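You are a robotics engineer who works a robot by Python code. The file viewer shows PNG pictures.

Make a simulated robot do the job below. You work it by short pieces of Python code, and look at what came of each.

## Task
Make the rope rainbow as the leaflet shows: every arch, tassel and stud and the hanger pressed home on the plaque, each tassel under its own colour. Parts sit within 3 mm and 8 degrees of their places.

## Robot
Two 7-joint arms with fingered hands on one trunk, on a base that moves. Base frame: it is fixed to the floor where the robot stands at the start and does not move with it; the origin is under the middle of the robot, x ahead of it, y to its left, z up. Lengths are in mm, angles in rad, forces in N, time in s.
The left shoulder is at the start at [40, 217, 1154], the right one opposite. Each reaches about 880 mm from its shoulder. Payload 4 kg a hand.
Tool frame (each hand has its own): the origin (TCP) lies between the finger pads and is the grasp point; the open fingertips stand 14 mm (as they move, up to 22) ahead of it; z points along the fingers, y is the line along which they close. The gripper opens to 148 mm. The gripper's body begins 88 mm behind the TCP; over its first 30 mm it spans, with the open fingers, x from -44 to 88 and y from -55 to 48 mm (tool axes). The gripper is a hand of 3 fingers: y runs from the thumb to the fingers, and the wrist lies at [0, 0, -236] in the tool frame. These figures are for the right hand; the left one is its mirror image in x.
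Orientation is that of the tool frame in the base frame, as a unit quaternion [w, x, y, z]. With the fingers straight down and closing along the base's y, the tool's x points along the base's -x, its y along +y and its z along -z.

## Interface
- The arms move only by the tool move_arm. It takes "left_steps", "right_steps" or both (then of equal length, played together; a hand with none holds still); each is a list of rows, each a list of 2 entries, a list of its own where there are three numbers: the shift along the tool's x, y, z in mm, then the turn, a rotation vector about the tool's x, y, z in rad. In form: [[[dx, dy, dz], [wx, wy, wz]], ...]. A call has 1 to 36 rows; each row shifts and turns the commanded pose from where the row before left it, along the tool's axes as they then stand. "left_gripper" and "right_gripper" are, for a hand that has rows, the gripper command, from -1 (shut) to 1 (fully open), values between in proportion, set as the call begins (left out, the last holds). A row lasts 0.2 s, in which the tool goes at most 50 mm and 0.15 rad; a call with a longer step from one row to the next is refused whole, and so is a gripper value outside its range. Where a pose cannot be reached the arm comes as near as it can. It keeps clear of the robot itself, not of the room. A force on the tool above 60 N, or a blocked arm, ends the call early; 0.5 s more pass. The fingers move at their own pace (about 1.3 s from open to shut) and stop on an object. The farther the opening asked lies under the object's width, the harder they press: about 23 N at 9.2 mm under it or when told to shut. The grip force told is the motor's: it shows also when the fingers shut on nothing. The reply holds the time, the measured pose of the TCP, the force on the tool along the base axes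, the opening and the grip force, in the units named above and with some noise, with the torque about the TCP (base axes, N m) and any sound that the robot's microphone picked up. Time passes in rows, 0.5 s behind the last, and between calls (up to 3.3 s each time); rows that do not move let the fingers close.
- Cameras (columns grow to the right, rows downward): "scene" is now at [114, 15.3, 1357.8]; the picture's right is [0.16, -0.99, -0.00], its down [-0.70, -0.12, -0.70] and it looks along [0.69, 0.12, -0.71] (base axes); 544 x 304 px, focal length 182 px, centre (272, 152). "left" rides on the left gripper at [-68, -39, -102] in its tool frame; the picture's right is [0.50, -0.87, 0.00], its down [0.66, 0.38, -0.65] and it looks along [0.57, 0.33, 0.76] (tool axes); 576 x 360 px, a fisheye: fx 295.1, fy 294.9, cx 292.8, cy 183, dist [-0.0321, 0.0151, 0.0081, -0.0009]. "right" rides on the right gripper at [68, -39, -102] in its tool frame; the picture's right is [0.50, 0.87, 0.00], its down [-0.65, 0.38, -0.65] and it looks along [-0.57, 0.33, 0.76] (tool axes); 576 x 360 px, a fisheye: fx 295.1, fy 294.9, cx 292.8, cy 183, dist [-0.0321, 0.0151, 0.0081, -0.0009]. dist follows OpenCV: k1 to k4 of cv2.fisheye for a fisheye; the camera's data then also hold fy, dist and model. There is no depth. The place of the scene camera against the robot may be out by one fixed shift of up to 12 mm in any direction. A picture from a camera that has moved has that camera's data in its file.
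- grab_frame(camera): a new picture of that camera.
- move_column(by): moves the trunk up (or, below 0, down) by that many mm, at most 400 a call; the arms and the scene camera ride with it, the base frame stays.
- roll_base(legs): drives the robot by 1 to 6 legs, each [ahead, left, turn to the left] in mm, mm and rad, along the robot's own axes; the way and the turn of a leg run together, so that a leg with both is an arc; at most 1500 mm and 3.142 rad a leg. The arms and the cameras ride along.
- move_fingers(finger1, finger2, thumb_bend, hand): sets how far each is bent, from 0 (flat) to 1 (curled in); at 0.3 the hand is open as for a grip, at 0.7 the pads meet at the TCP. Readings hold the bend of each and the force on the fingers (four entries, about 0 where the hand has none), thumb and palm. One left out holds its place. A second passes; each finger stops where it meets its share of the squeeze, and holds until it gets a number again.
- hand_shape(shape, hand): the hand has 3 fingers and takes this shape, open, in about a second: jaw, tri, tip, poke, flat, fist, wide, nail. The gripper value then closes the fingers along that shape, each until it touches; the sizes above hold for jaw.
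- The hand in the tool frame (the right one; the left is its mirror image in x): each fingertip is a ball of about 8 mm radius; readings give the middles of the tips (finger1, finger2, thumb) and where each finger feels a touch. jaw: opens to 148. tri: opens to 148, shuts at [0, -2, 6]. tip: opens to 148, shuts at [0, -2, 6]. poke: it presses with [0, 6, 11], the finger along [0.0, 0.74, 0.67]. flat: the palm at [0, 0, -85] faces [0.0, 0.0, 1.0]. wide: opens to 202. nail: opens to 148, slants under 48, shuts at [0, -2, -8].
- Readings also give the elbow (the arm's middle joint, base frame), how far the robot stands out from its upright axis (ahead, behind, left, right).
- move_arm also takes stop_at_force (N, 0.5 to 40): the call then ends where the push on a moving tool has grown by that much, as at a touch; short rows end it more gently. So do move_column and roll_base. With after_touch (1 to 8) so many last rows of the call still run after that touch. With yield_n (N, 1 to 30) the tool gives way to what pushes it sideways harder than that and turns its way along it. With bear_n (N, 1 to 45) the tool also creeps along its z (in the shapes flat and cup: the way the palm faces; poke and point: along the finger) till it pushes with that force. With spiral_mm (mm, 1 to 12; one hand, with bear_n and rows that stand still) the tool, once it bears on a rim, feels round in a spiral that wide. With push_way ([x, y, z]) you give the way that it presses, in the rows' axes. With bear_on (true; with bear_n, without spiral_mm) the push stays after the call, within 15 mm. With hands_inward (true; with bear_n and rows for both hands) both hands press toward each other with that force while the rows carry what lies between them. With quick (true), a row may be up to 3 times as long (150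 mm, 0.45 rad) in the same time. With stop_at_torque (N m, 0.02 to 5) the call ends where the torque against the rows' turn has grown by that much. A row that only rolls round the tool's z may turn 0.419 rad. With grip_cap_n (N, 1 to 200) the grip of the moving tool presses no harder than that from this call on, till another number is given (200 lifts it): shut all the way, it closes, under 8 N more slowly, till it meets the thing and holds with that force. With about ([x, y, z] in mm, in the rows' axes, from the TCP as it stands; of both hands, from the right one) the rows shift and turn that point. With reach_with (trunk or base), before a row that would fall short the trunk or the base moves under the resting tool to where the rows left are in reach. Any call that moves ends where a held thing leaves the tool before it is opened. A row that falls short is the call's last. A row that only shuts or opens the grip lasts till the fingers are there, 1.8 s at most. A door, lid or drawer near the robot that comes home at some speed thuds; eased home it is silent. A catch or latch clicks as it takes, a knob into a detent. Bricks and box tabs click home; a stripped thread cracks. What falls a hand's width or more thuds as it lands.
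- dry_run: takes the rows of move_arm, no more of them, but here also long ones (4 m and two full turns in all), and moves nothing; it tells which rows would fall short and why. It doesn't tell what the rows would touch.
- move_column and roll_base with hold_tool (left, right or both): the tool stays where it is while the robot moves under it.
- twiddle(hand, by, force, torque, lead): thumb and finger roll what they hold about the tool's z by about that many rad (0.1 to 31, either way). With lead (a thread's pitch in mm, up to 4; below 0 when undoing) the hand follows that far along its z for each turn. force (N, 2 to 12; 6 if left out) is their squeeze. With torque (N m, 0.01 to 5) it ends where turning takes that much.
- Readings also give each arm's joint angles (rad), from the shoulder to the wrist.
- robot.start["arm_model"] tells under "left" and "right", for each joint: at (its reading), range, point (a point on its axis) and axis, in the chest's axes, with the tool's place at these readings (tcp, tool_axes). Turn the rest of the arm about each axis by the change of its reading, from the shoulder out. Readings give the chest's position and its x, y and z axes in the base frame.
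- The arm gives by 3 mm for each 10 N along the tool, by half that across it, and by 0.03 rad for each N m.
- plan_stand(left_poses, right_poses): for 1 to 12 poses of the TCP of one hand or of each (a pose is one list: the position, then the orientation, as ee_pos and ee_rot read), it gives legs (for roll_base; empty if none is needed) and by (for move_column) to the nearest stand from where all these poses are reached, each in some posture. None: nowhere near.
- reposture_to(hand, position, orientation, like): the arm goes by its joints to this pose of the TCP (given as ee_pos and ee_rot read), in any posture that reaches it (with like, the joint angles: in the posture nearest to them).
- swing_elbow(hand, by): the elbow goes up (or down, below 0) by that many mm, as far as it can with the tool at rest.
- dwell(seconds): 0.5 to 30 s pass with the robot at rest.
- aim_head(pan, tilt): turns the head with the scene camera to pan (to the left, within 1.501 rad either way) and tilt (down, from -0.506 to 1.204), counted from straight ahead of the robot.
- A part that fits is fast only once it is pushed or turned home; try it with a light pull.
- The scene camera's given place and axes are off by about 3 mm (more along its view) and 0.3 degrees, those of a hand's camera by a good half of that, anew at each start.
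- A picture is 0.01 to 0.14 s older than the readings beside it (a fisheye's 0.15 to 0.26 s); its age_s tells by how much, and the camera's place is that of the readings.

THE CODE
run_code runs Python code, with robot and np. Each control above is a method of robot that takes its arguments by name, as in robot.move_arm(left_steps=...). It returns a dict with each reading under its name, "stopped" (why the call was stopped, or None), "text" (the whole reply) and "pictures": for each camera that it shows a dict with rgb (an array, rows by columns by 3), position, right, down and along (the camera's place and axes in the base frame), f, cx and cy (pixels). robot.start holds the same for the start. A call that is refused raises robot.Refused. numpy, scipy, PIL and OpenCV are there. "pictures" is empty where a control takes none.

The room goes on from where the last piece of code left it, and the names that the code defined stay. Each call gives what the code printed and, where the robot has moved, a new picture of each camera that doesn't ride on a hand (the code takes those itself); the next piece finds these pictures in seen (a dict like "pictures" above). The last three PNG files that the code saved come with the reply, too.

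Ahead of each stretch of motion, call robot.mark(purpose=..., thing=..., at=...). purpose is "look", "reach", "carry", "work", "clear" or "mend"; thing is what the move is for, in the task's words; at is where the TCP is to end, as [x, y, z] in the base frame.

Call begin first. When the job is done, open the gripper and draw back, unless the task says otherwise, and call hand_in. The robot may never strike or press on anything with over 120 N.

Request:
begin()

```text
The code runs in /workdir/runs/start0.
clock: 0.0
left_ee_pos: [380.9, 244.5, 1132.4]
left_ee_rot: [0.0, 0.0, 1.0, -0.001]
left_contact_force: [0.0, 0.7, 0.2]
left_moment: [0.02, 0.0, 0.0]
left_finger_gap: 147.8
left_grip_force: 0.1
left_shape: jaw
left_bend: [0.3, 0.3, 0.3]
left_finger forces: [0.1, 0.0, 0.0, 0.0, 0.0, 0.1]
left_fingertips: [[-71.7, 40.7, 5.9], [70.8, 41.0, 5.4], [0.6, -82.2, 6.4]]
left_joint angles: [2.054, 0.89, -1.45, 2.019, -1.957, 2.375, -1.236]
left_elbow: [260.7, 481.3, 1276.3]
right_ee_pos: [430.1, -139.6, 1068.7]
right_ee_rot: [0.0, 0.0, 1.0, 0.0]
right_contact_force: [-0.4, 0.1, -0.6]
right_moment: [0.01, 0.03, -0.03]
right_finger_gap: 147.6
right_grip_force: 0.0
right_shape: jaw
right_bend: [0.3, 0.3, 0.3]
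right_finger forces: [0.0, 0.0, 0.1, 0.0, 0.0, 0.1]
right_fingertips: [[70.9, 41.4, 5.6], [-70.9, 41.9, 6.4], [-0.4, -82.1, 5.3]]
right_joint angles: [1.789, 0.597, -1.353, 1.934, -2.11, 2.29, 2.129]
right_elbow: [347.9, -396.4, 1231.3]
trunk travel left (down, up): [-325.0, 181.0]
robot x, y, heading: [-0.9, -0.4, 0.002]
stands out: [513.0, 276.0, 549.0, 465.0]
chest position: [4.8, 1.4, 1154.6]
chest axes: [[1.0, 0.0, -0.0042], [0.0, 1.0, -0.0005], [0.0042, 0.0005, 1.0]]
head pan, tilt: [0.164, 0.792]
at 0 s; pictures: scene
```

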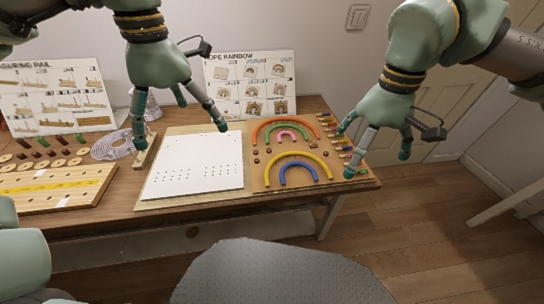

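```python
import numpy as np, cv2
from PIL import Image
print(robot.start.keys())
for k,v in robot.start.items():
    if k not in('pictures',): print(k, v)
P={}
for c in ['scene','left','right']:
    r=robot.grab_frame(camera=c)
    print(r.keys())
    p=r['pictures'][c]; P[c]=p
    print({k:v for k,v in p.items() if k!='rgb'})
    im=Image.fromarray(p['rgb']); im=im.resize((im.width*3,im.height*3),Image.LANCZOS); im.save(f'{c}.png')
```

```text
dict_keys(['stopped', 'text', 'clock', 'left_ee_pos', 'left_ee_rot', 'left_contact_force', 'left_moment', 'left_finger_gap', 'left_grip_force', 'left_shape', 'left_bend', 'left_finger forces', 'left_fingertips', 'left_joint angles', 'left_elbow', 'right_ee_pos', 'right_ee_rot', 'right_contact_force', 'right_moment', 'right_finger_gap', 'right_grip_force', 'right_shape', 'right_bend', 'right_finger forces', 'right_fingertips', 'right_joint angles', 'right_elbow', 'trunk travel left (down, up)', 'robot x, y, heading', 'stands out', 'chest position', 'chest axes', 'head pan, tilt', 'pictures', 'arm_model'])
stopped None
text clock: 0.0
left_ee_pos: [380.9, 244.5, 1132.4]
left_ee_rot: [0.0, 0.0, 1.0, -0.001]
left_contact_force: [0.0, 0.7, 0.2]
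left_moment: [0.02, 0.0, 0.0]
left_finger_gap: 147.8
left_grip_force: 0.1
left_shape: jaw
left_bend: [0.3, 0.3, 0.3]
left_finger forces: [0.1, 0.0, 0.0, 0.0, 0.0, 0.1]
left_fingertips: [[-71.7, 40.7, 5.9], [70.8, 41.0, 5.4], [0.6, -82.2, 6.4]]
left_joint angles: [2.054, 0.89, -1.45, 2.019, -1.957, 2.375, -1.236]
left_elbow: [260.7, 481.3, 1276.3]
right_ee_pos: [430.1, -139.6, 1068.7]
right_ee_rot: [0.0, 0.0, 1.0, 0.0]
right_contact_force: [-0.4, 0.1, -0.6]
right_moment: [0.01, 0.03, -0.03]
right_finger_gap: 147.6
right_grip_force: 0.0
right_shape: jaw
right_bend: [0.3, 0.3, 0.3]
right_finger forces: [0.0, 0.0, 0.1, 0.0, 0.0, 0.1]
right_fingertips: [[70.9, 41.4, 5.6], [-70.9, 41.9, 6.4], [-0.4, -82.1, 5.3]]
right_joint angles: [1.789, 0.597, -1.353, 1.934, -2.11, 2.29, 2.129]
right_elbow: [347.9, -396.4, 1231.3]
trunk travel left (down, up): [-325.0, 181.0]
robot x, y, heading: [-0.9, -0.4, 0.002]
stands out: [513.0, 276.0, 549.0, 465.0]
chest position: [4.8, 1.4, 1154.6]
chest axes: [[1.0, 0.0, -0.0042], [0.0, 1.0, -0.0005], [0.0042, 0.0005, 1.0]]
head pan, tilt: [0.164, 0.792]
clock 0.0
left_ee_pos [380.9, 244.5, 1132.4]
left_ee_rot [0.0, 0.0, 1.0, -0.001]
left_contact_force [0.0, 0.7, 0.2]
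left_moment [0.02, 0.0, 0.0]
left_finger_gap 147.8
left_grip_force 0.1
left_shape jaw
left_bend [0.3, 0.3, 0.3]
left_finger forces [0.1, 0.0, 0.0, 0.0, 0.0, 0.1]
left_fingertips [[-71.7, 40.7, 5.9], [70.8, 41.0, 5.4], [0.6, -82.2, 6.4]]
left_joint angles [2.054, 0.89, -1.45, 2.019, -1.957, 2.375, -1.236]
left_elbow [260.7, 481.3, 1276.3]
right_ee_pos [430.1, -139.6, 1068.7]
right_ee_rot [0.0, 0.0, 1.0, 0.0]
right_contact_force [-0.4, 0.1, -0.6]
right_moment [0.01, 0.03, -0.03]
right_finger_gap 147.6
right_grip_force 0.0
right_shape jaw
right_bend [0.3, 0.3, 0.3]
right_finger forces [0.0, 0.0, 0.1, 0.0, 0.0, 0.1]
right_fingertips [[70.9, 41.4, 5.6], [-70.9, 41.9, 6.4], [-0.4, -82.1, 5.3]]
right_joint angles [1.789, 0.597, -1.353, 1.934, -2.11, 2.29, 2.129]
right_elbow [347.9, -396.4, 1231.3]
trunk travel left (down, up) [-325.0, 181.0]
robot x, y, heading [-0.9, -0.4, 0.002]
stands out [513.0, 276.0, 549.0, 465.0]
chest position [4.8, 1.4, 1154.6]
chest axes [[1.0, 0.0, -0.0042], [0.0, 1.0, -0.0005], [0.0042, 0.0005, 1.0]]
head pan, tilt [0.164, 0.792]
arm_model {'left': {'at': [2.0546, 0.88942, -1.45072, 2.01917, -1.95669, 2.37452, -1.23552], 'range': [[-1.15192, 2.96706], [-0.40143, 2.56563], [-2.56563, 2.56563], [0.03491, 2.51327], [-2.86234, 2.86234], [-2.86234, 2.86234], [-3.00197, 3.00197]], 'point': [[35.1, 145.8, 1.0], [35.1, 216.0, 1.1], [96.1, 301.1, 33.5], [257.1, 480.8, 123.1], [308.9, 413.7, 163.2], [369.8, 243.6, 218.5], [370.1, 243.6, 163.5]], 'axis': [[0.0, -1.0, -0.0005], [-0.4688, -0.0004, 0.8833], [-0.5563, -0.7766, -0.2957], [0.5477, -0.075, -0.8333], [-0.322, 0.9004, -0.2927], [0.28, 0.8186, 0.5015], [-0.0069, 0.0008, 1.0]], 'slides': [False, False, False, False, False, False, False], 'tcp': [371.4, 243.4, -17.2], 'tool_axes': [[-1.0, -0.0018, -0.0069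], [-0.0018, 1.0, -0.0008], [0.0069, -0.0008, -1.0]]}, 'right': {'at': [1.78914, 0.59655, -1.3528, 1.93313, -2.11063, 2.29057, 2.12895], 'range': [[-1.15192, 2.96706], [-0.40143, 2.56563], [-2.56563, 2.56563], [0.03491, 2.51327], [-2.86234, 2.86234], [-2.86234, 2.86234], [-3.00197, 3.00197]], 'point': [[35.1, -147.0, 0.9], [35.1, -217.1, 0.9], [123.5, -278.7, 20.9], [344.5, -398.1, 77.5], [387.4, -320.4, 108.0], [419.4, -140.2, 154.5], [419.8, -140.1, 99.5]], 'axis': [[0.0, -1.0, -0.0005], [0.2208, 0.0005, -0.9753], [0.8068, -0.5619, 0.1824], [-0.3341, -0.1794, 0.9253], [0.1696, 0.9543, 0.2462], [-0.4552, 0.7348, -0.5029], [0.0073, 0.0008, -1.0]], 'slides': [False, False, False, False, False, False, False], 'tcp': [421.2, -140.0, -81.1], 'tool_axes': [[-1.0, -0.0004, -0.0073], [-0.0004, 1.0, 0.0008], [0.0073, 0.0008, -1.0]]}}
dict_keys(['stopped', 'text', 'taken', 'pictures'])
{'position': array([ 114. ,   15.3, 1357.8]), 'right': array([ 1.641e-01, -9.864e-01, -2.000e-04]), 'down': array([-0.7049, -0.1171, -0.6996]), 'along': array([ 0.6901,  0.115 , -0.7145]), 'f': 182.2, 'cx': 272.0, 'cy': 152.0, 'age_s': 0.036}
dict_keys(['stopped', 'text', 'taken', 'pictures'])
{'position': array([ 448.9,  205.7, 1234.4]), 'right': array([-0.4984, -0.867 ,  0.0012]), 'down': array([-0.6561,  0.378 ,  0.6532]), 'along': array([-0.5668,  0.3247, -0.7573]), 'f': 295.1, 'cx': 292.8, 'cy': 183.0, 'fy': 294.9, 'dist': array([-0.0321,  0.0151,  0.0081, -0.0009]), 'model': 'fisheye', 'age_s': 0.186}
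dict_keys(['stopped', 'text', 'taken', 'pictures'])
{'position': array([ 363.2, -178.3, 1169.9]), 'right': array([-5.003e-01,  8.658e-01,  3.000e-04]), 'down': array([0.656 , 0.3789, 0.6527]), 'along': array([ 0.565 ,  0.3267, -0.7576]), 'f': 295.1, 'cx': 292.8, 'cy': 183.0, 'fy': 294.9, 'dist': array([-0.0321,  0.0151,  0.0081, -0.0009]), 'model': 'fisheye', 'age_s': 0.204}
at 0 s; pictures: scene.png, left.png, right.png
```

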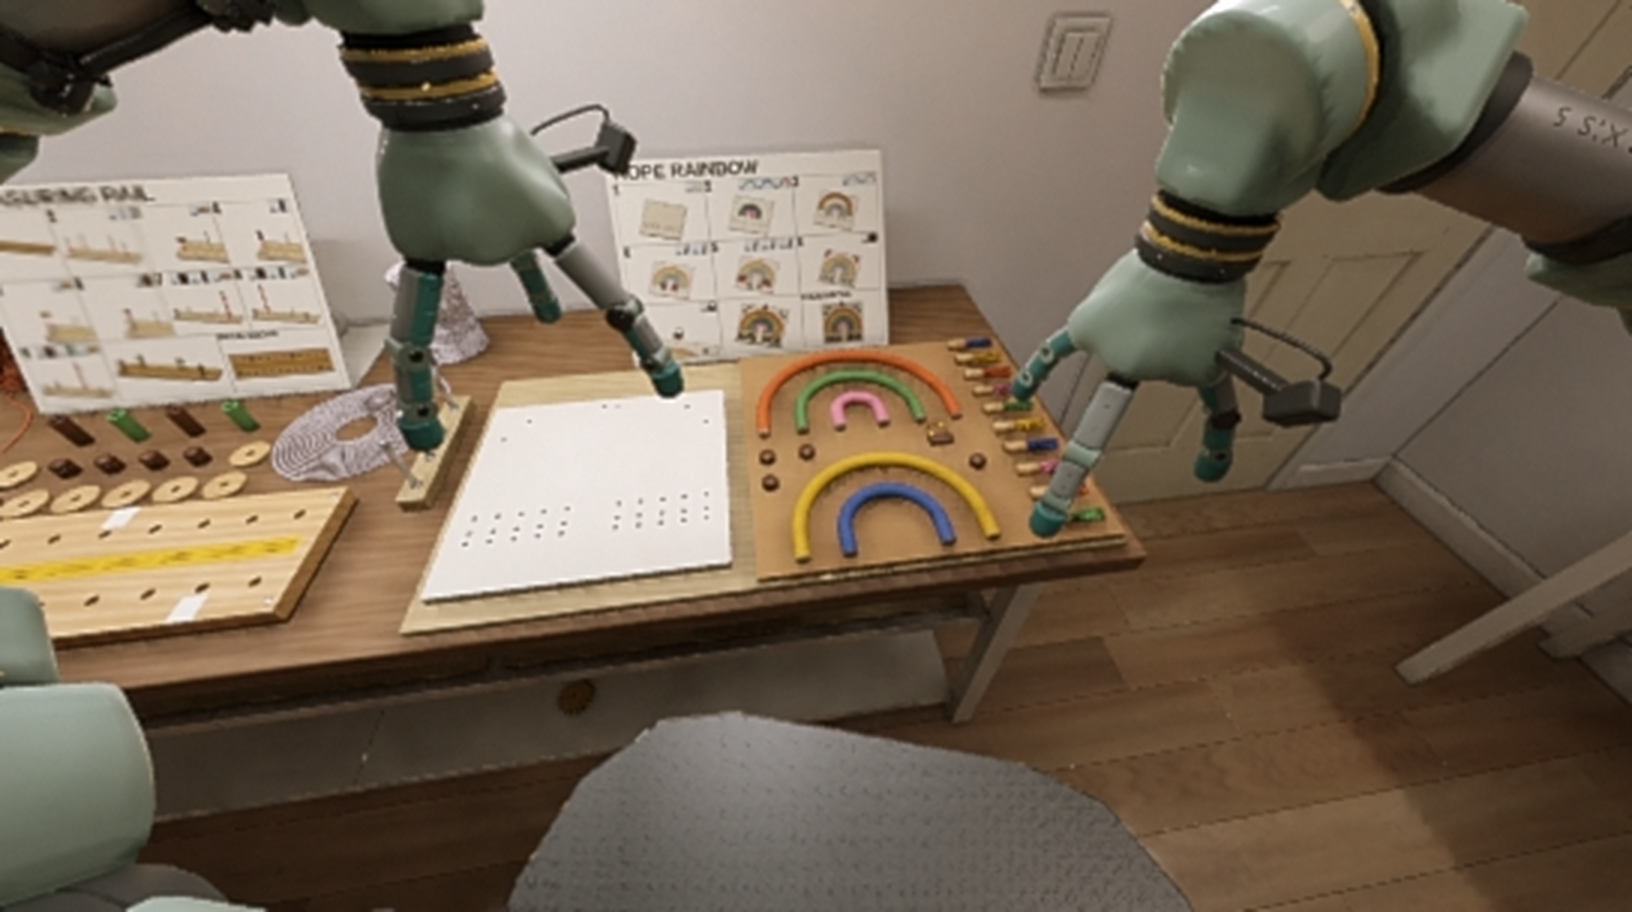

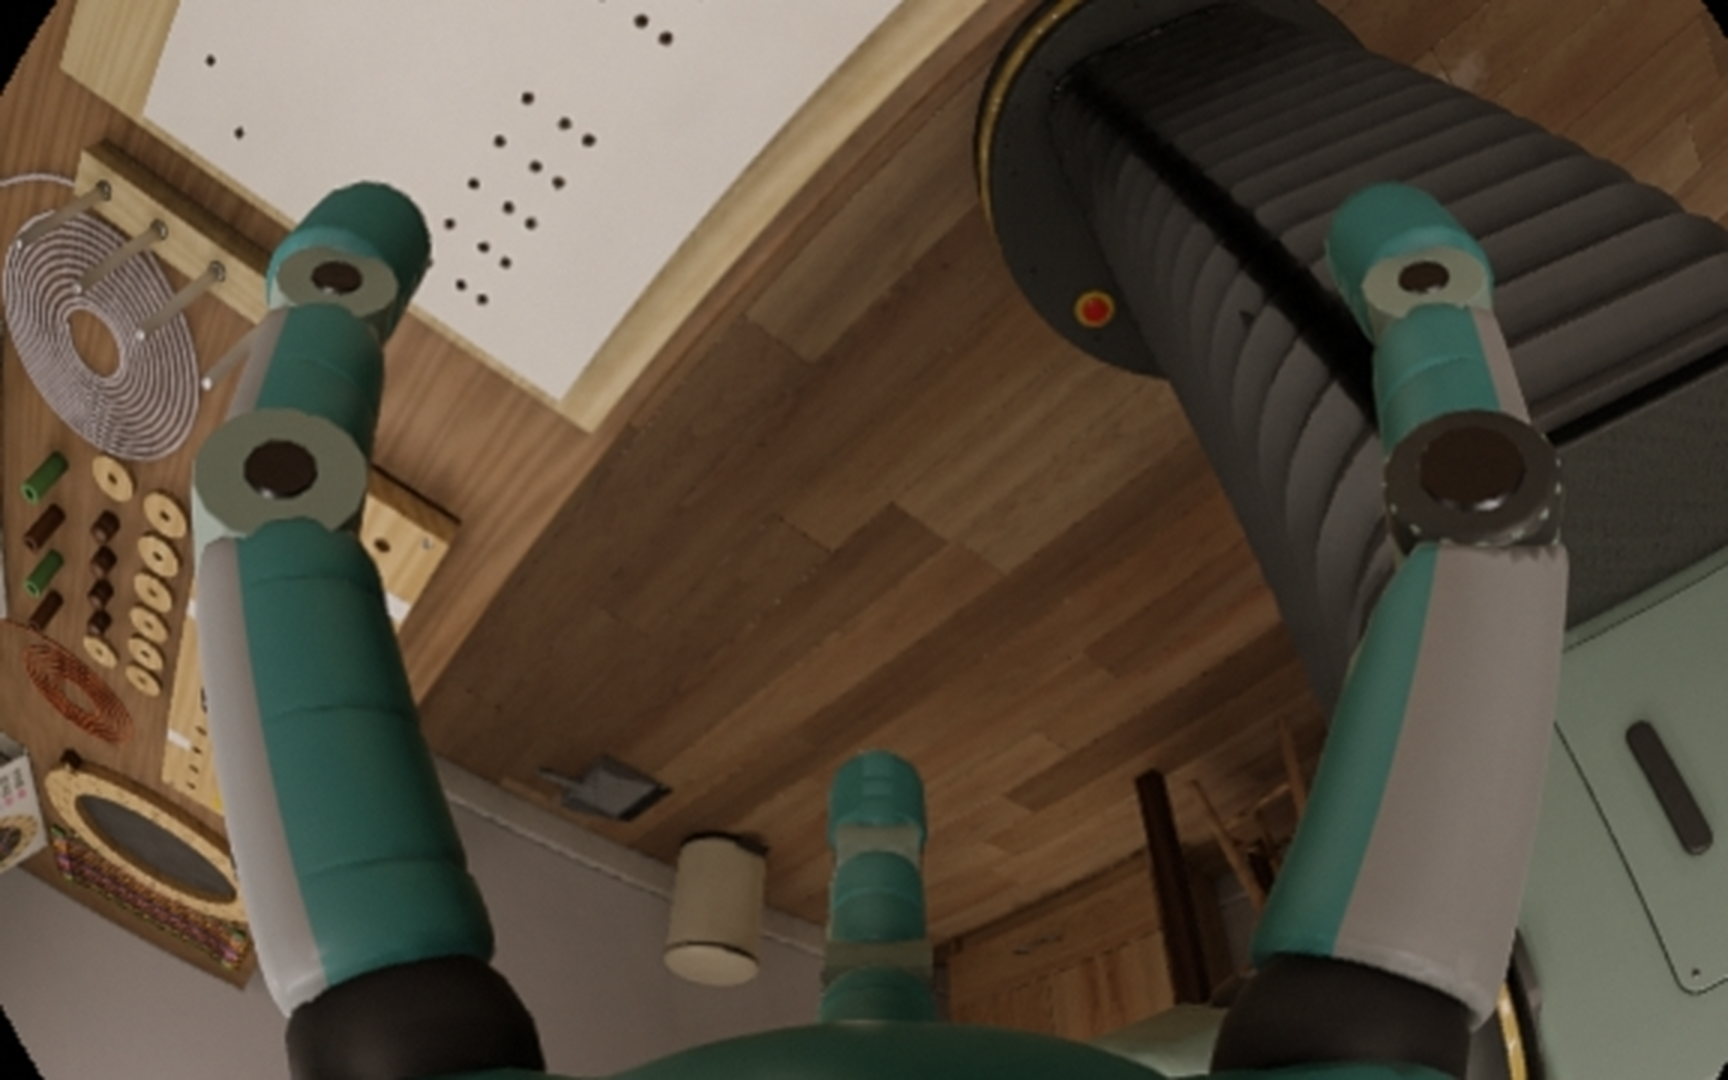

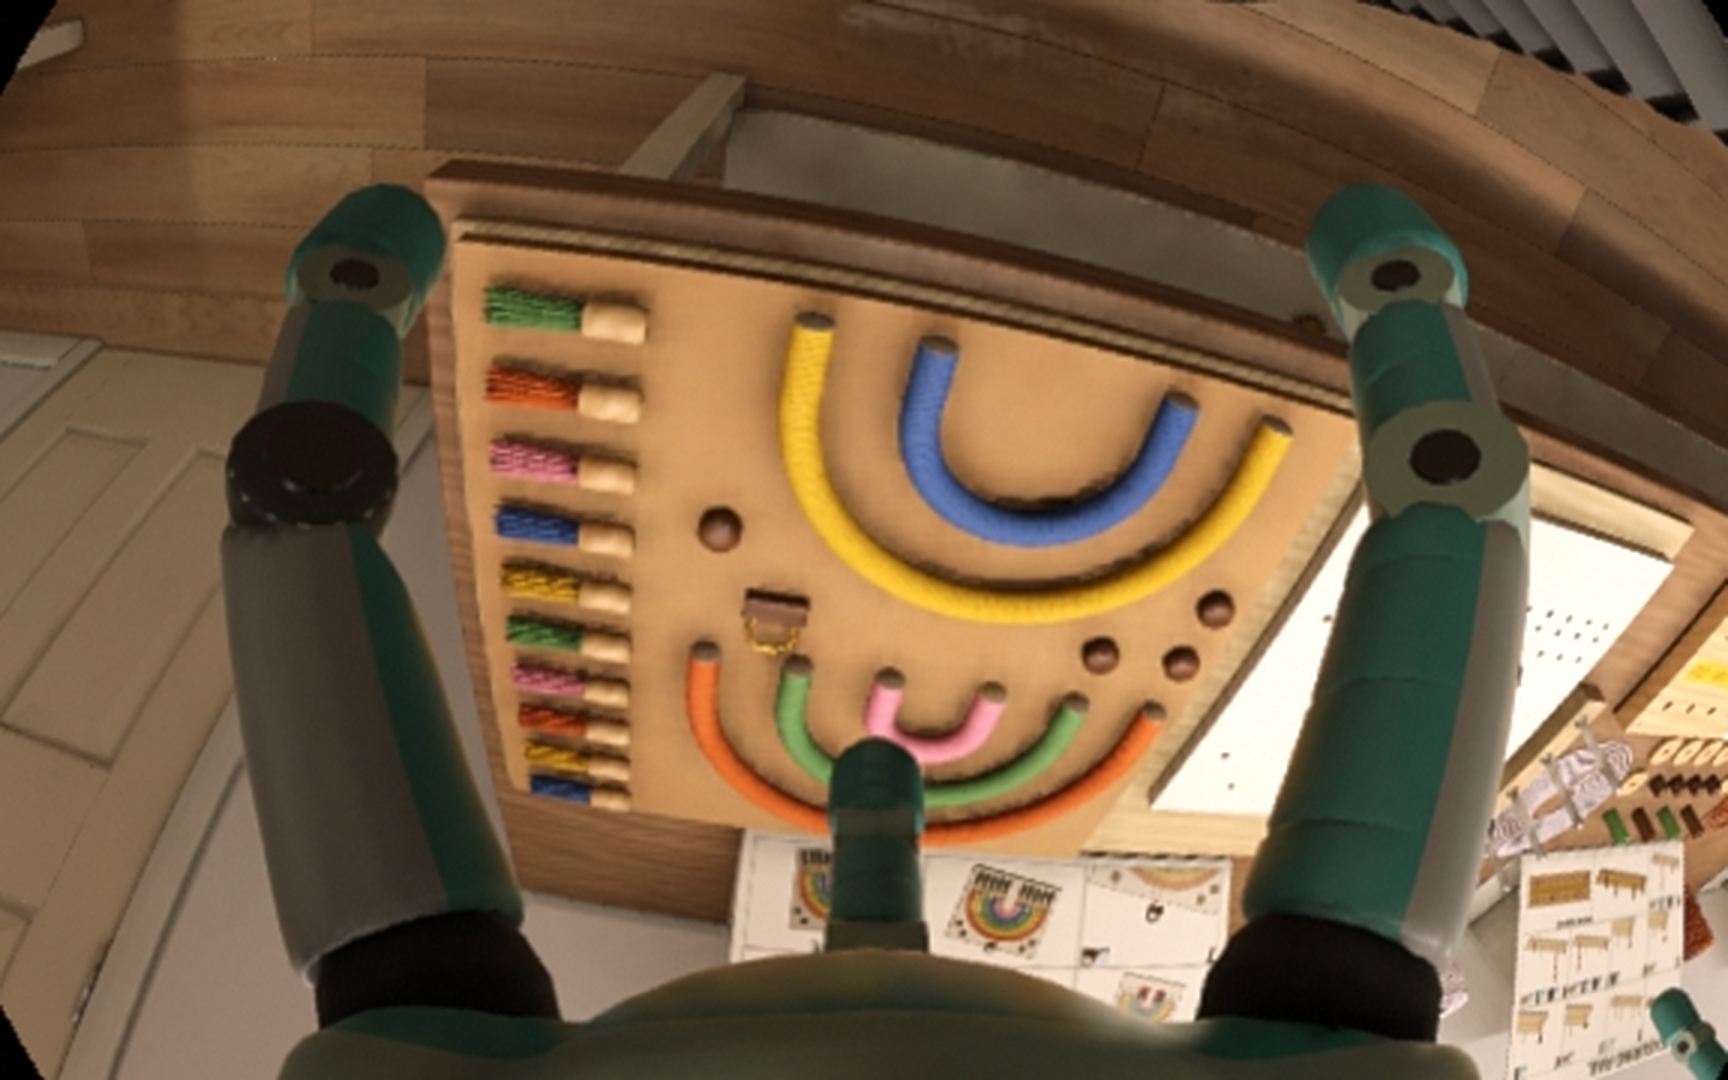

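```python
from scipy.spatial.transform import Rotation as Rot
def grab(c,n=1):
    ps=[robot.grab_frame(camera=c)['pictures'][c] for _ in range(n)]
    p=dict(ps[-1]); p['rgb']=np.mean([q['rgb'].astype(float) for q in ps],0).round().astype(np.uint8)
    return p
def camR(p):
    R=np.array([p['right'],p['down'],p['along']],float).T
    u,s,vt=np.linalg.svd(R); return u@vt
def proj(p,X):
    X=np.atleast_2d(np.array(X,float)); Y=(X-p['position'])@camR(p)
    if 'dist' in p:
        r=np.hypot(Y[:,0],Y[:,1]); th=np.arctan2(r,Y[:,2]); k=p['dist']
        td=th*(1+k[0]*th**2+k[1]*th**4+k[2]*th**6+k[3]*th**8)
        s=td/np.maximum(r,1e-9)
        return np.c_[p['f']*Y[:,0]*s+p['cx'],p['fy']*Y[:,1]*s+p['cy']]
    return np.c_[p['f']*Y[:,0]/Y[:,2]+p['cx'],p['f']*Y[:,1]/Y[:,2]+p['cy']]
def ray(p,uv):
    uv=np.atleast_2d(np.array(uv,float))
    x=(uv[:,0]-p['cx'])/p['f']; y=(uv[:,1]-p['cy'])/p.get('fy',p['f'])
    if 'dist' in p:
        td=np.hypot(x,y); th=td.copy(); k=p['dist']
        for _ in range(20):
            f=th*(1+k[0]*th**2+k[1]*th**4+k[2]*th**6+k[3]*th**8)-td
            df=1+3*k[0]*th**2+5*k[1]*th**4+7*k[2]*th**6+9*k[3]*th**8
            th-=f/df
        s=np.sin(th)/np.maximum(td,1e-9); d=np.c_[x*s,y*s,np.cos(th)]
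    else:
        d=np.c_[x,y,np.ones_like(x)]; d/=np.linalg.norm(d,axis=1)[:,None]
    return d@camR(p).T
def onz(p,uv,z):
    d=ray(p,uv); t=(z-p['position'][2])/d[:,2]; return p['position']+d*t[:,None]
def tri(obs):
    A=np.zeros((3,3));b=np.zeros(3)
    for p,uv in obs:
        d=ray(p,uv)[0]; M=np.eye(3)-np.outer(d,d); A+=M; b+=M@p['position']
    X=np.linalg.solve(A,b)
    return X,[np.round(proj(p,X)[0]-uv,1) for p,uv in obs]
def crop(p,box,s,name):
    im=Image.fromarray(p['rgb']).crop(box); im=im.resize((int(im.width*s),int(im.height*s)),Image.BICUBIC); im.save(name)
def ortho(p,z,x0,x1,y0,y1,s=3,name=None,grid=0):
    # picture: up = +x, right = -y
    xs=np.arange(x1,x0,-1/s); ys=np.arange(y1,y0,-1/s)
    X,Y=np.meshgrid(xs,ys,indexing='ij')
    uv=proj(p,np.c_[X.ravel(),Y.ravel(),np.full(X.size,z)]).astype(np.float32)
    im=cv2.remap(p['rgb'],uv[:,0].reshape(X.shape),uv[:,1].reshape(X.shape),cv2.INTER_CUBIC)
    if grid:
        im=im.copy()
        for x in np.arange(np.ceil(x0/grid)*grid,x1,grid):
            r=int(round((x1-x)*s)); cv2.line(im,(0,r),(12,r),(255,0,255),1); cv2.putText(im,f'{x:.0f}',(14,r+4),0,0.4,(255,0,255),1)
            for y in np.arange(np.ceil(y0/grid)*grid,y1,grid):
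                c=int(round((y1-y)*s)); cv2.drawMarker(im,(c,r),(0,255,255),cv2.MARKER_CROSS,5,1)
        for y in np.arange(np.ceil(y0/grid)*grid,y1,grid):
            c=int(round((y1-y)*s)); cv2.line(im,(c,0),(c,12),(255,0,255),1); cv2.putText(im,f'{y:.0f}',(c-14,24),0,0.4,(255,0,255),1)
    if name: Image.fromarray(im).save(name)
    return im
S0=grab('scene',8); L0=grab('left',6); R0=grab('right',6)
crop(S0,(195,42,305,125),12,'a.png')
crop(R0,(235,265,420,360),8,'b.png')
# triangulate some things
print(tri([(S0,np.array([977,460])/3),(R0,np.array([720,528])/3)]))
print(tri([(S0,np.array([770,483])/3),(R0,np.array([1215,608])/3)]))
print(tri([(S0,np.array([1143,555])/3),(R0,np.array([428,180])/3)]))
print(tri([(S0,np.array([421,598])/3),(R0,np.array([1672,563])/3),(L0,np.array([558,399])/3)]))
print(tri([(S0,np.array([464,544])/3),(L0,np.array([482,299])/3)]))
print(tri([(S0,np.array([529,421])/3),(L0,np.array([210,61])/3)]))
```

```text
(array([ 632.90589473, -110.30706711,  846.34237802]), [array([0.1, 0.4]), array([-0.1,  1.1])])
(array([554.17619272, 147.10105384, 841.47841019]), [array([0.1, 0.4]), array([-0.1,  0.9])])
(array([ 541.89834857, -305.94188891,  812.99759012]), [array([-0.1, -0. ]), array([-0.1, -0.1])])
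(array([335.55359688, 472.28494399, 839.16841035]), [array([0.6, 1.1]), array([1.1, 1.1]), array([-1.1, -1.1])])
(array([403.92186807, 463.47485981, 848.47388724]), [array([0.6, 0.1]), array([-0.6,  1. ])])
(array([605.45357595, 499.35950224, 850.61409073]), [array([0.2, 0.1]), array([-0.3,  0.4])])
at 0 s; pictures: a.png, b.png
```

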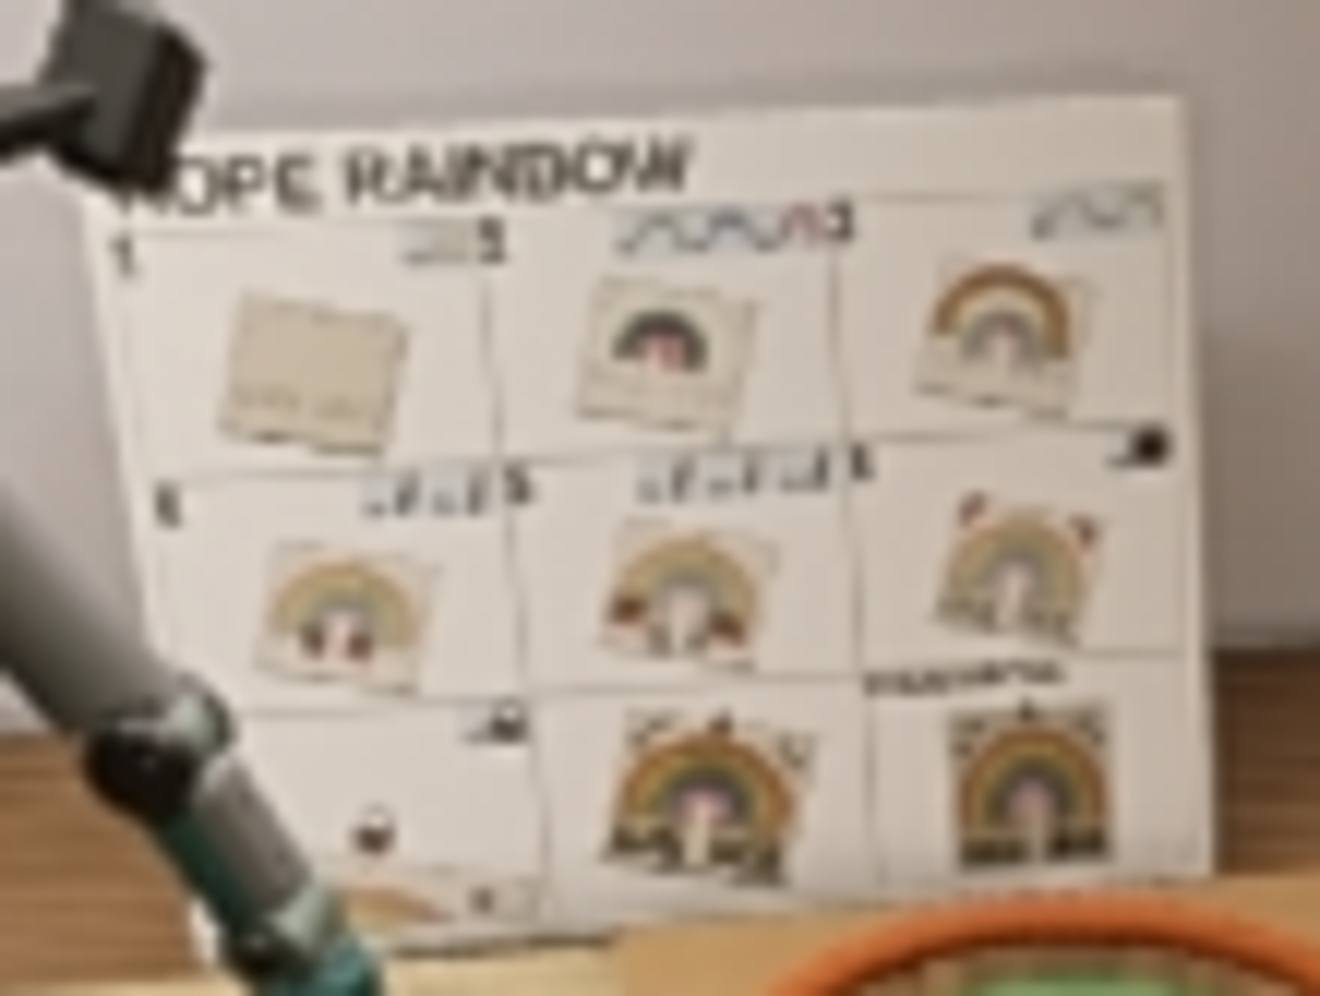

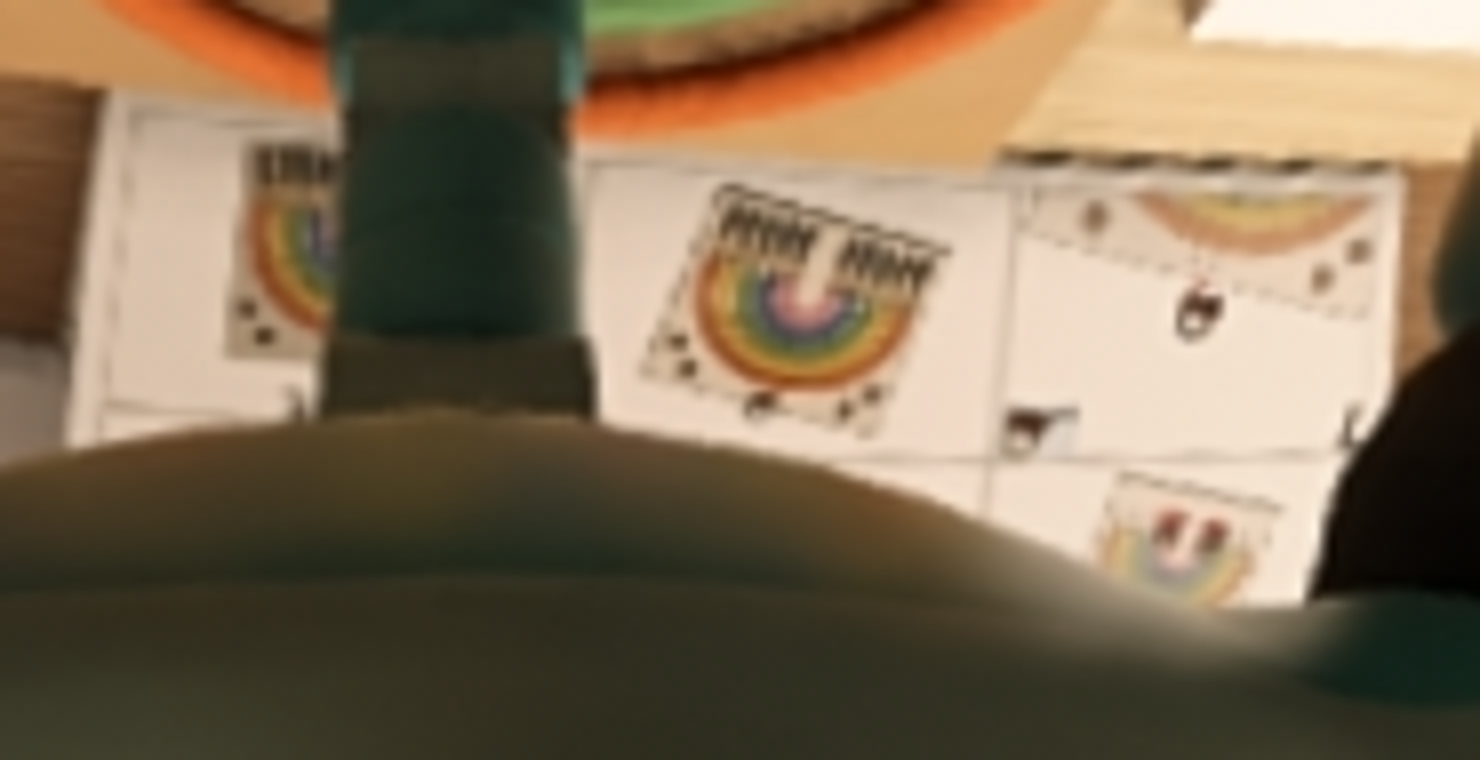

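```python
ortho(S0,840,300,950,-330,580,1.8,'a.png',50)
ortho(R0,840,300,950,-330,580,1.8,'b.png',50)
ortho(L0,845,300,950,-330,580,1.8,'c.png',50)
```

```text
at 0 s; pictures: a.png, b.png, c.png
```

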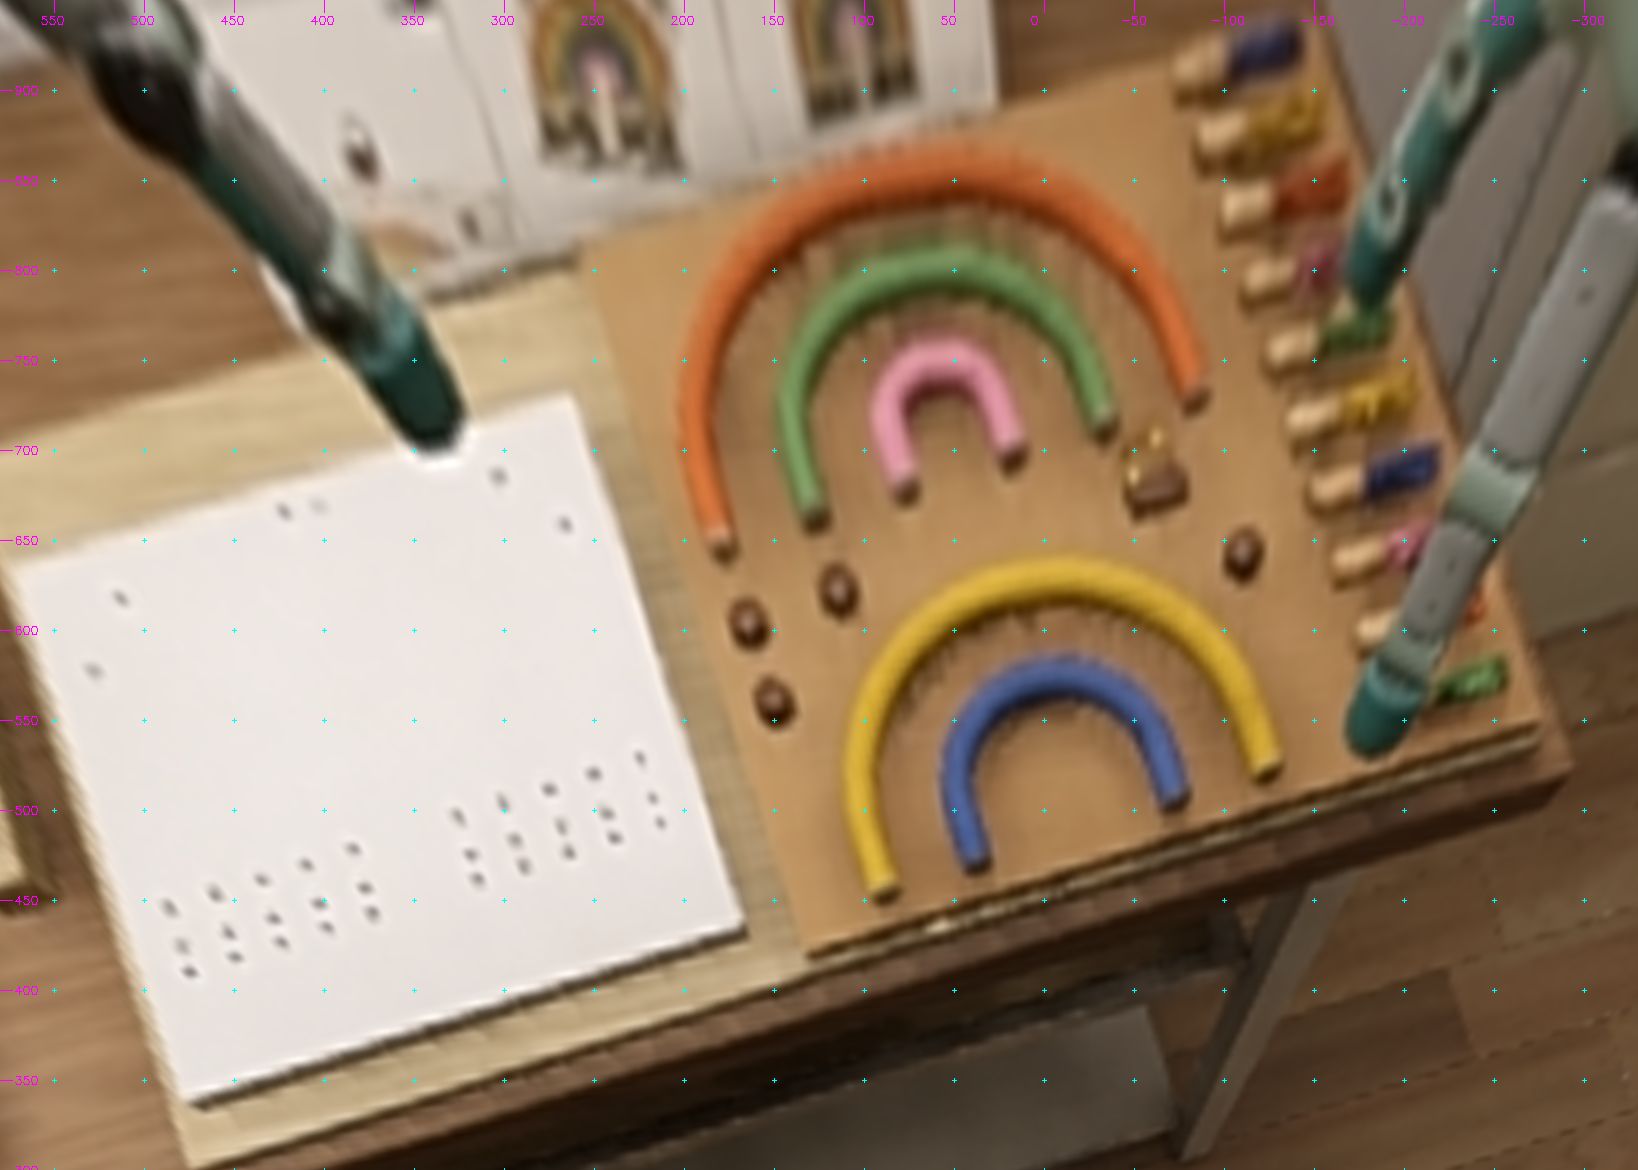

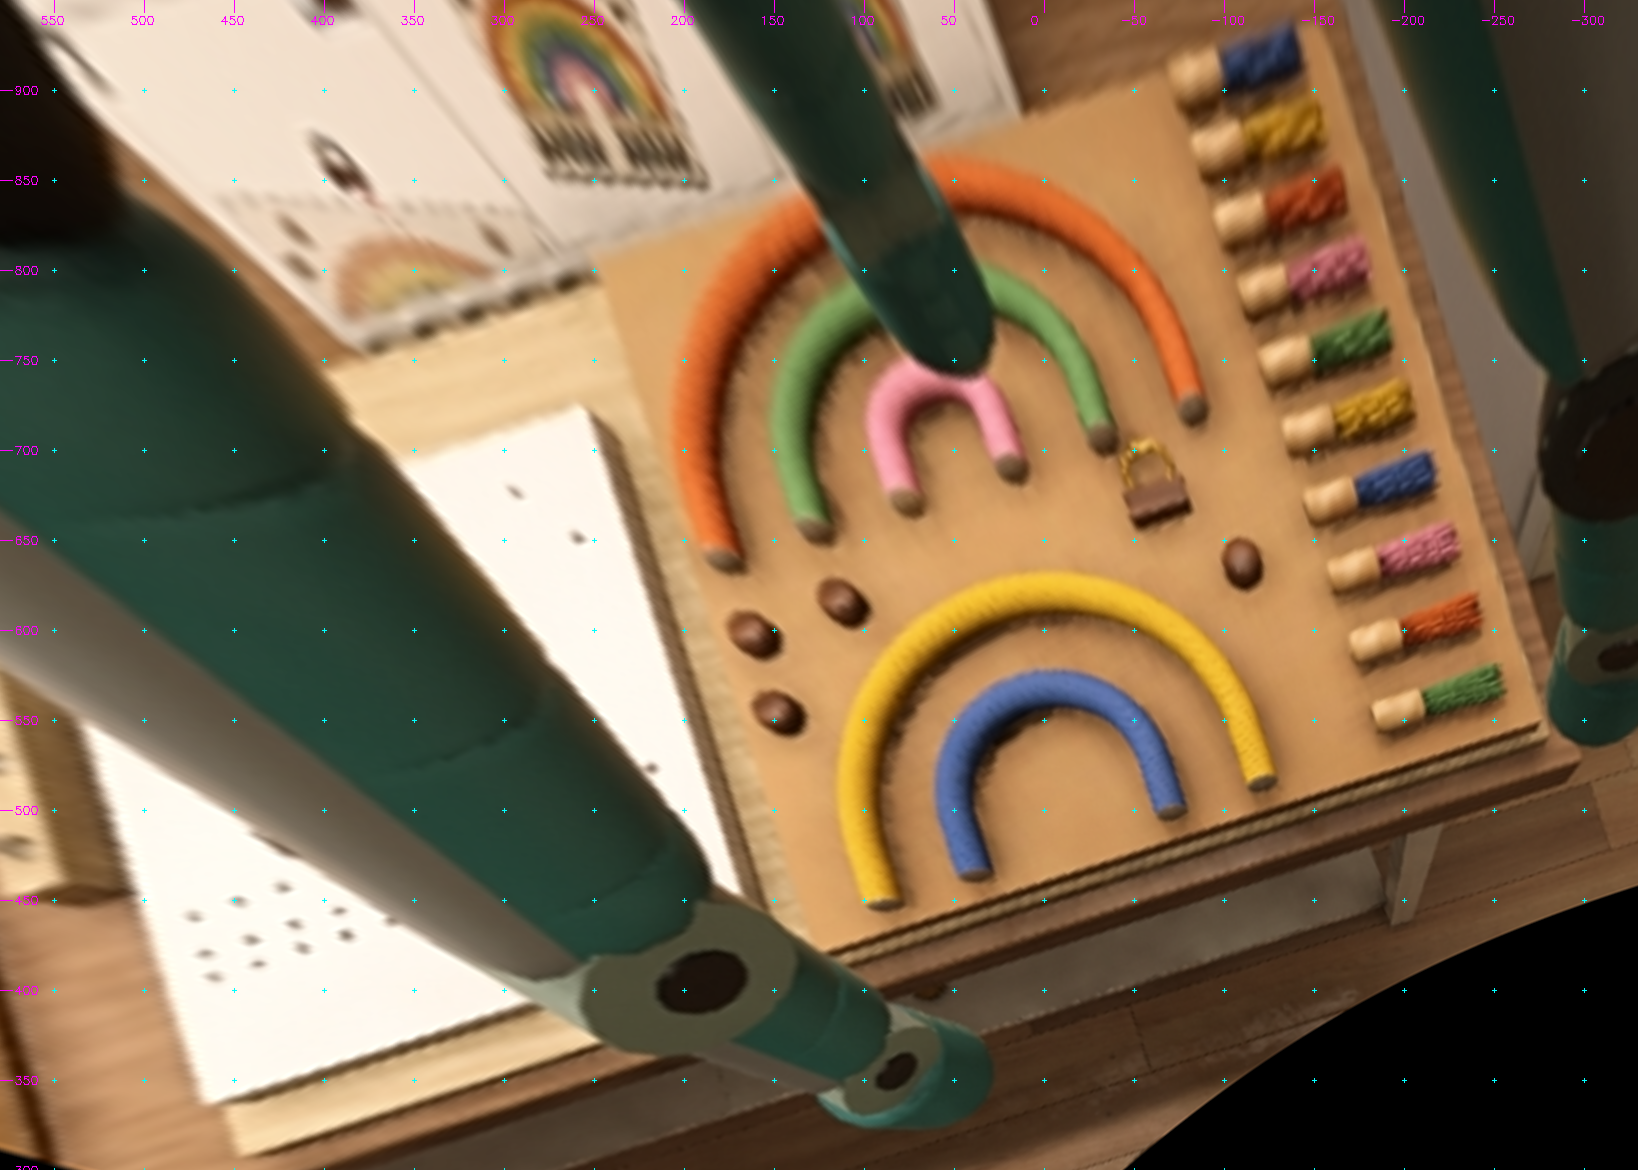

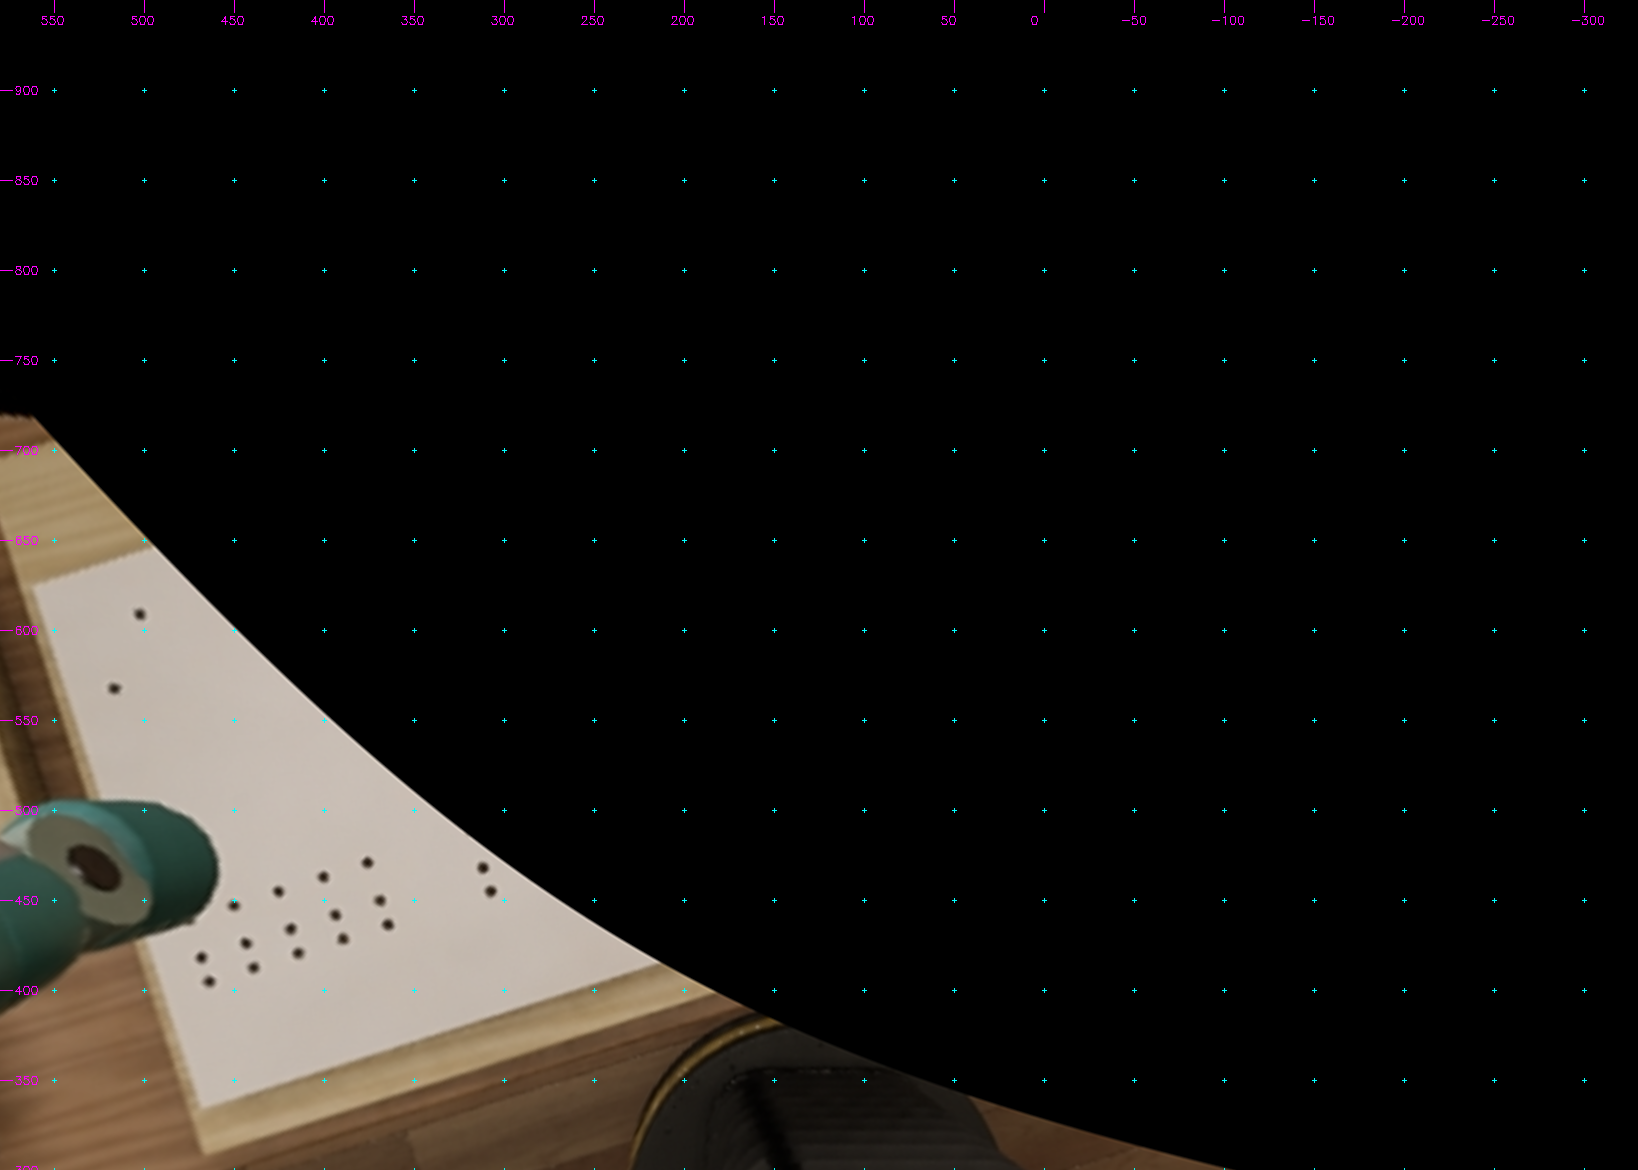

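```python
A=0.31
U=np.array([np.sin(A),-np.cos(A),0]); V=np.array([np.cos(A),np.sin(A),0]); Z=np.array([0,0,1.])
def tuv(X): X=np.array(X,float); return np.stack([X@U,X@V,X[...,2]],-1)
def fuv(u,v,z): return u*U+v*V+z*Z
for nm,a,b in [('foot',(960,720),(735,76)),('shelf',(948,700),(745,110)),('tablecorner',(1143,555),(428,180)),('gear',(575,695),(1310,325))]:
    X,e=tri([(S0,np.array(a)/3),(R0,np.array(b)/3)]); print(nm,tuv(X).round(),e)
print('foot on floor',tuv(onz(S0,np.array([960,720])/3,0)),tuv(onz(R0,np.array([735,76])/3,0)))
# base ring seen from left cam
for z in (100,200,300,400):
    pts=onz(L0,np.array([[1060,5],[1000,75],[978,150],[990,230],[1040,320],[1100,360],[1165,378]])/3,z)
    print(z,np.hypot(pts[:,0],pts[:,1]).round(), pts[:,:2].round().tolist())
print('chest front',onz(S0,np.array([[735,712],[650,730],[1020,765]])/3,1250).round())
crop(S0,(0,150,544,304),3,'a.png')
def quat(R): q=Rot.from_matrix(R).as_quat(); return [q[3],q[0],q[1],q[2]]
def qR(q): return Rot.from_quat([q[1],q[2],q[3],q[0]]).as_matrix()
def Rdown(psi):
    # tool z down; tool y at angle psi (ccw from above) from table's +v
    y=np.cos(psi)*V-np.sin(psi)*U; z=-Z; return np.c_[np.cross(y,z),y,z]
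poses=[list(fuv(*p))+quat(Rdown(ps)) for p,ps in [((350,840,850),0),((350,470,850),0),((-317,520,860),np.pi/2),((-300,735,860),0),((160,830,850),0),((180,545,850),0),((-45,520,860),np.pi/2)]]
print(robot.plan_stand(right_poses=poses))
```

```text
foot [423. 522.  -7.] [array([-0.4, -0.5]), array([-0.3, -0.9])]
shelf [398. 558.  33.] [array([-0.4, -0.5]), array([-0.3, -0.9])]
tablecorner [457. 423. 813.] [array([-0.1, -0. ]), array([-0.1, -0.1])]
gear [-448.  658.   88.] [array([0.5, 1.6]), array([0.2, 2.5])]
foot on floor [[422.34212564 516.64844716   0.        ]] [[420.03429402 524.0892214    0.        ]]
100 [262. 265. 272. 280. 311. 331. 351.] [[256.0, 57.0], [205.0, 168.0], [127.0, 241.0], [17.0, 279.0], [-141.0, 277.0], [-244.0, 224.0], [-320.0, 144.0]]
200 [282. 284. 284. 278. 285. 288. 293.] [[273.0, 70.0], [227.0, 172.0], [155.0, 238.0], [55.0, 273.0], [-89.0, 271.0], [-182.0, 222.0], [-252.0, 149.0]]
300 [302. 304. 298. 282. 267. 252. 241.] [[290.0, 83.0], [248.0, 175.0], [183.0, 235.0], [93.0, 266.0], [-37.0, 265.0], [-121.0, 221.0], [-184.0, 155.0]]
400 [322. 323. 314. 291. 259. 227. 198.] [[307.0, 96.0], [270.0, 178.0], [212.0, 232.0], [131.0, 260.0], [15.0, 258.0], [-60.0, 219.0], [-117.0, 160.0]]
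chest front [[ 149.   37. 1250.]
 [ 143.   51. 1250.]
 [ 148.  -16. 1250.]]
{'stopped': None, 'text': 'legs: [[150.0, 0.0, 0.0], [0.0, 0.0, 1.571]]\nby: -300.0', 'legs': [[150.0, 0.0, 0.0], [0.0, 0.0, 1.571]], 'by': -300.0, 'pictures': {}}
at 0 s; pictures: scene, a.png
```

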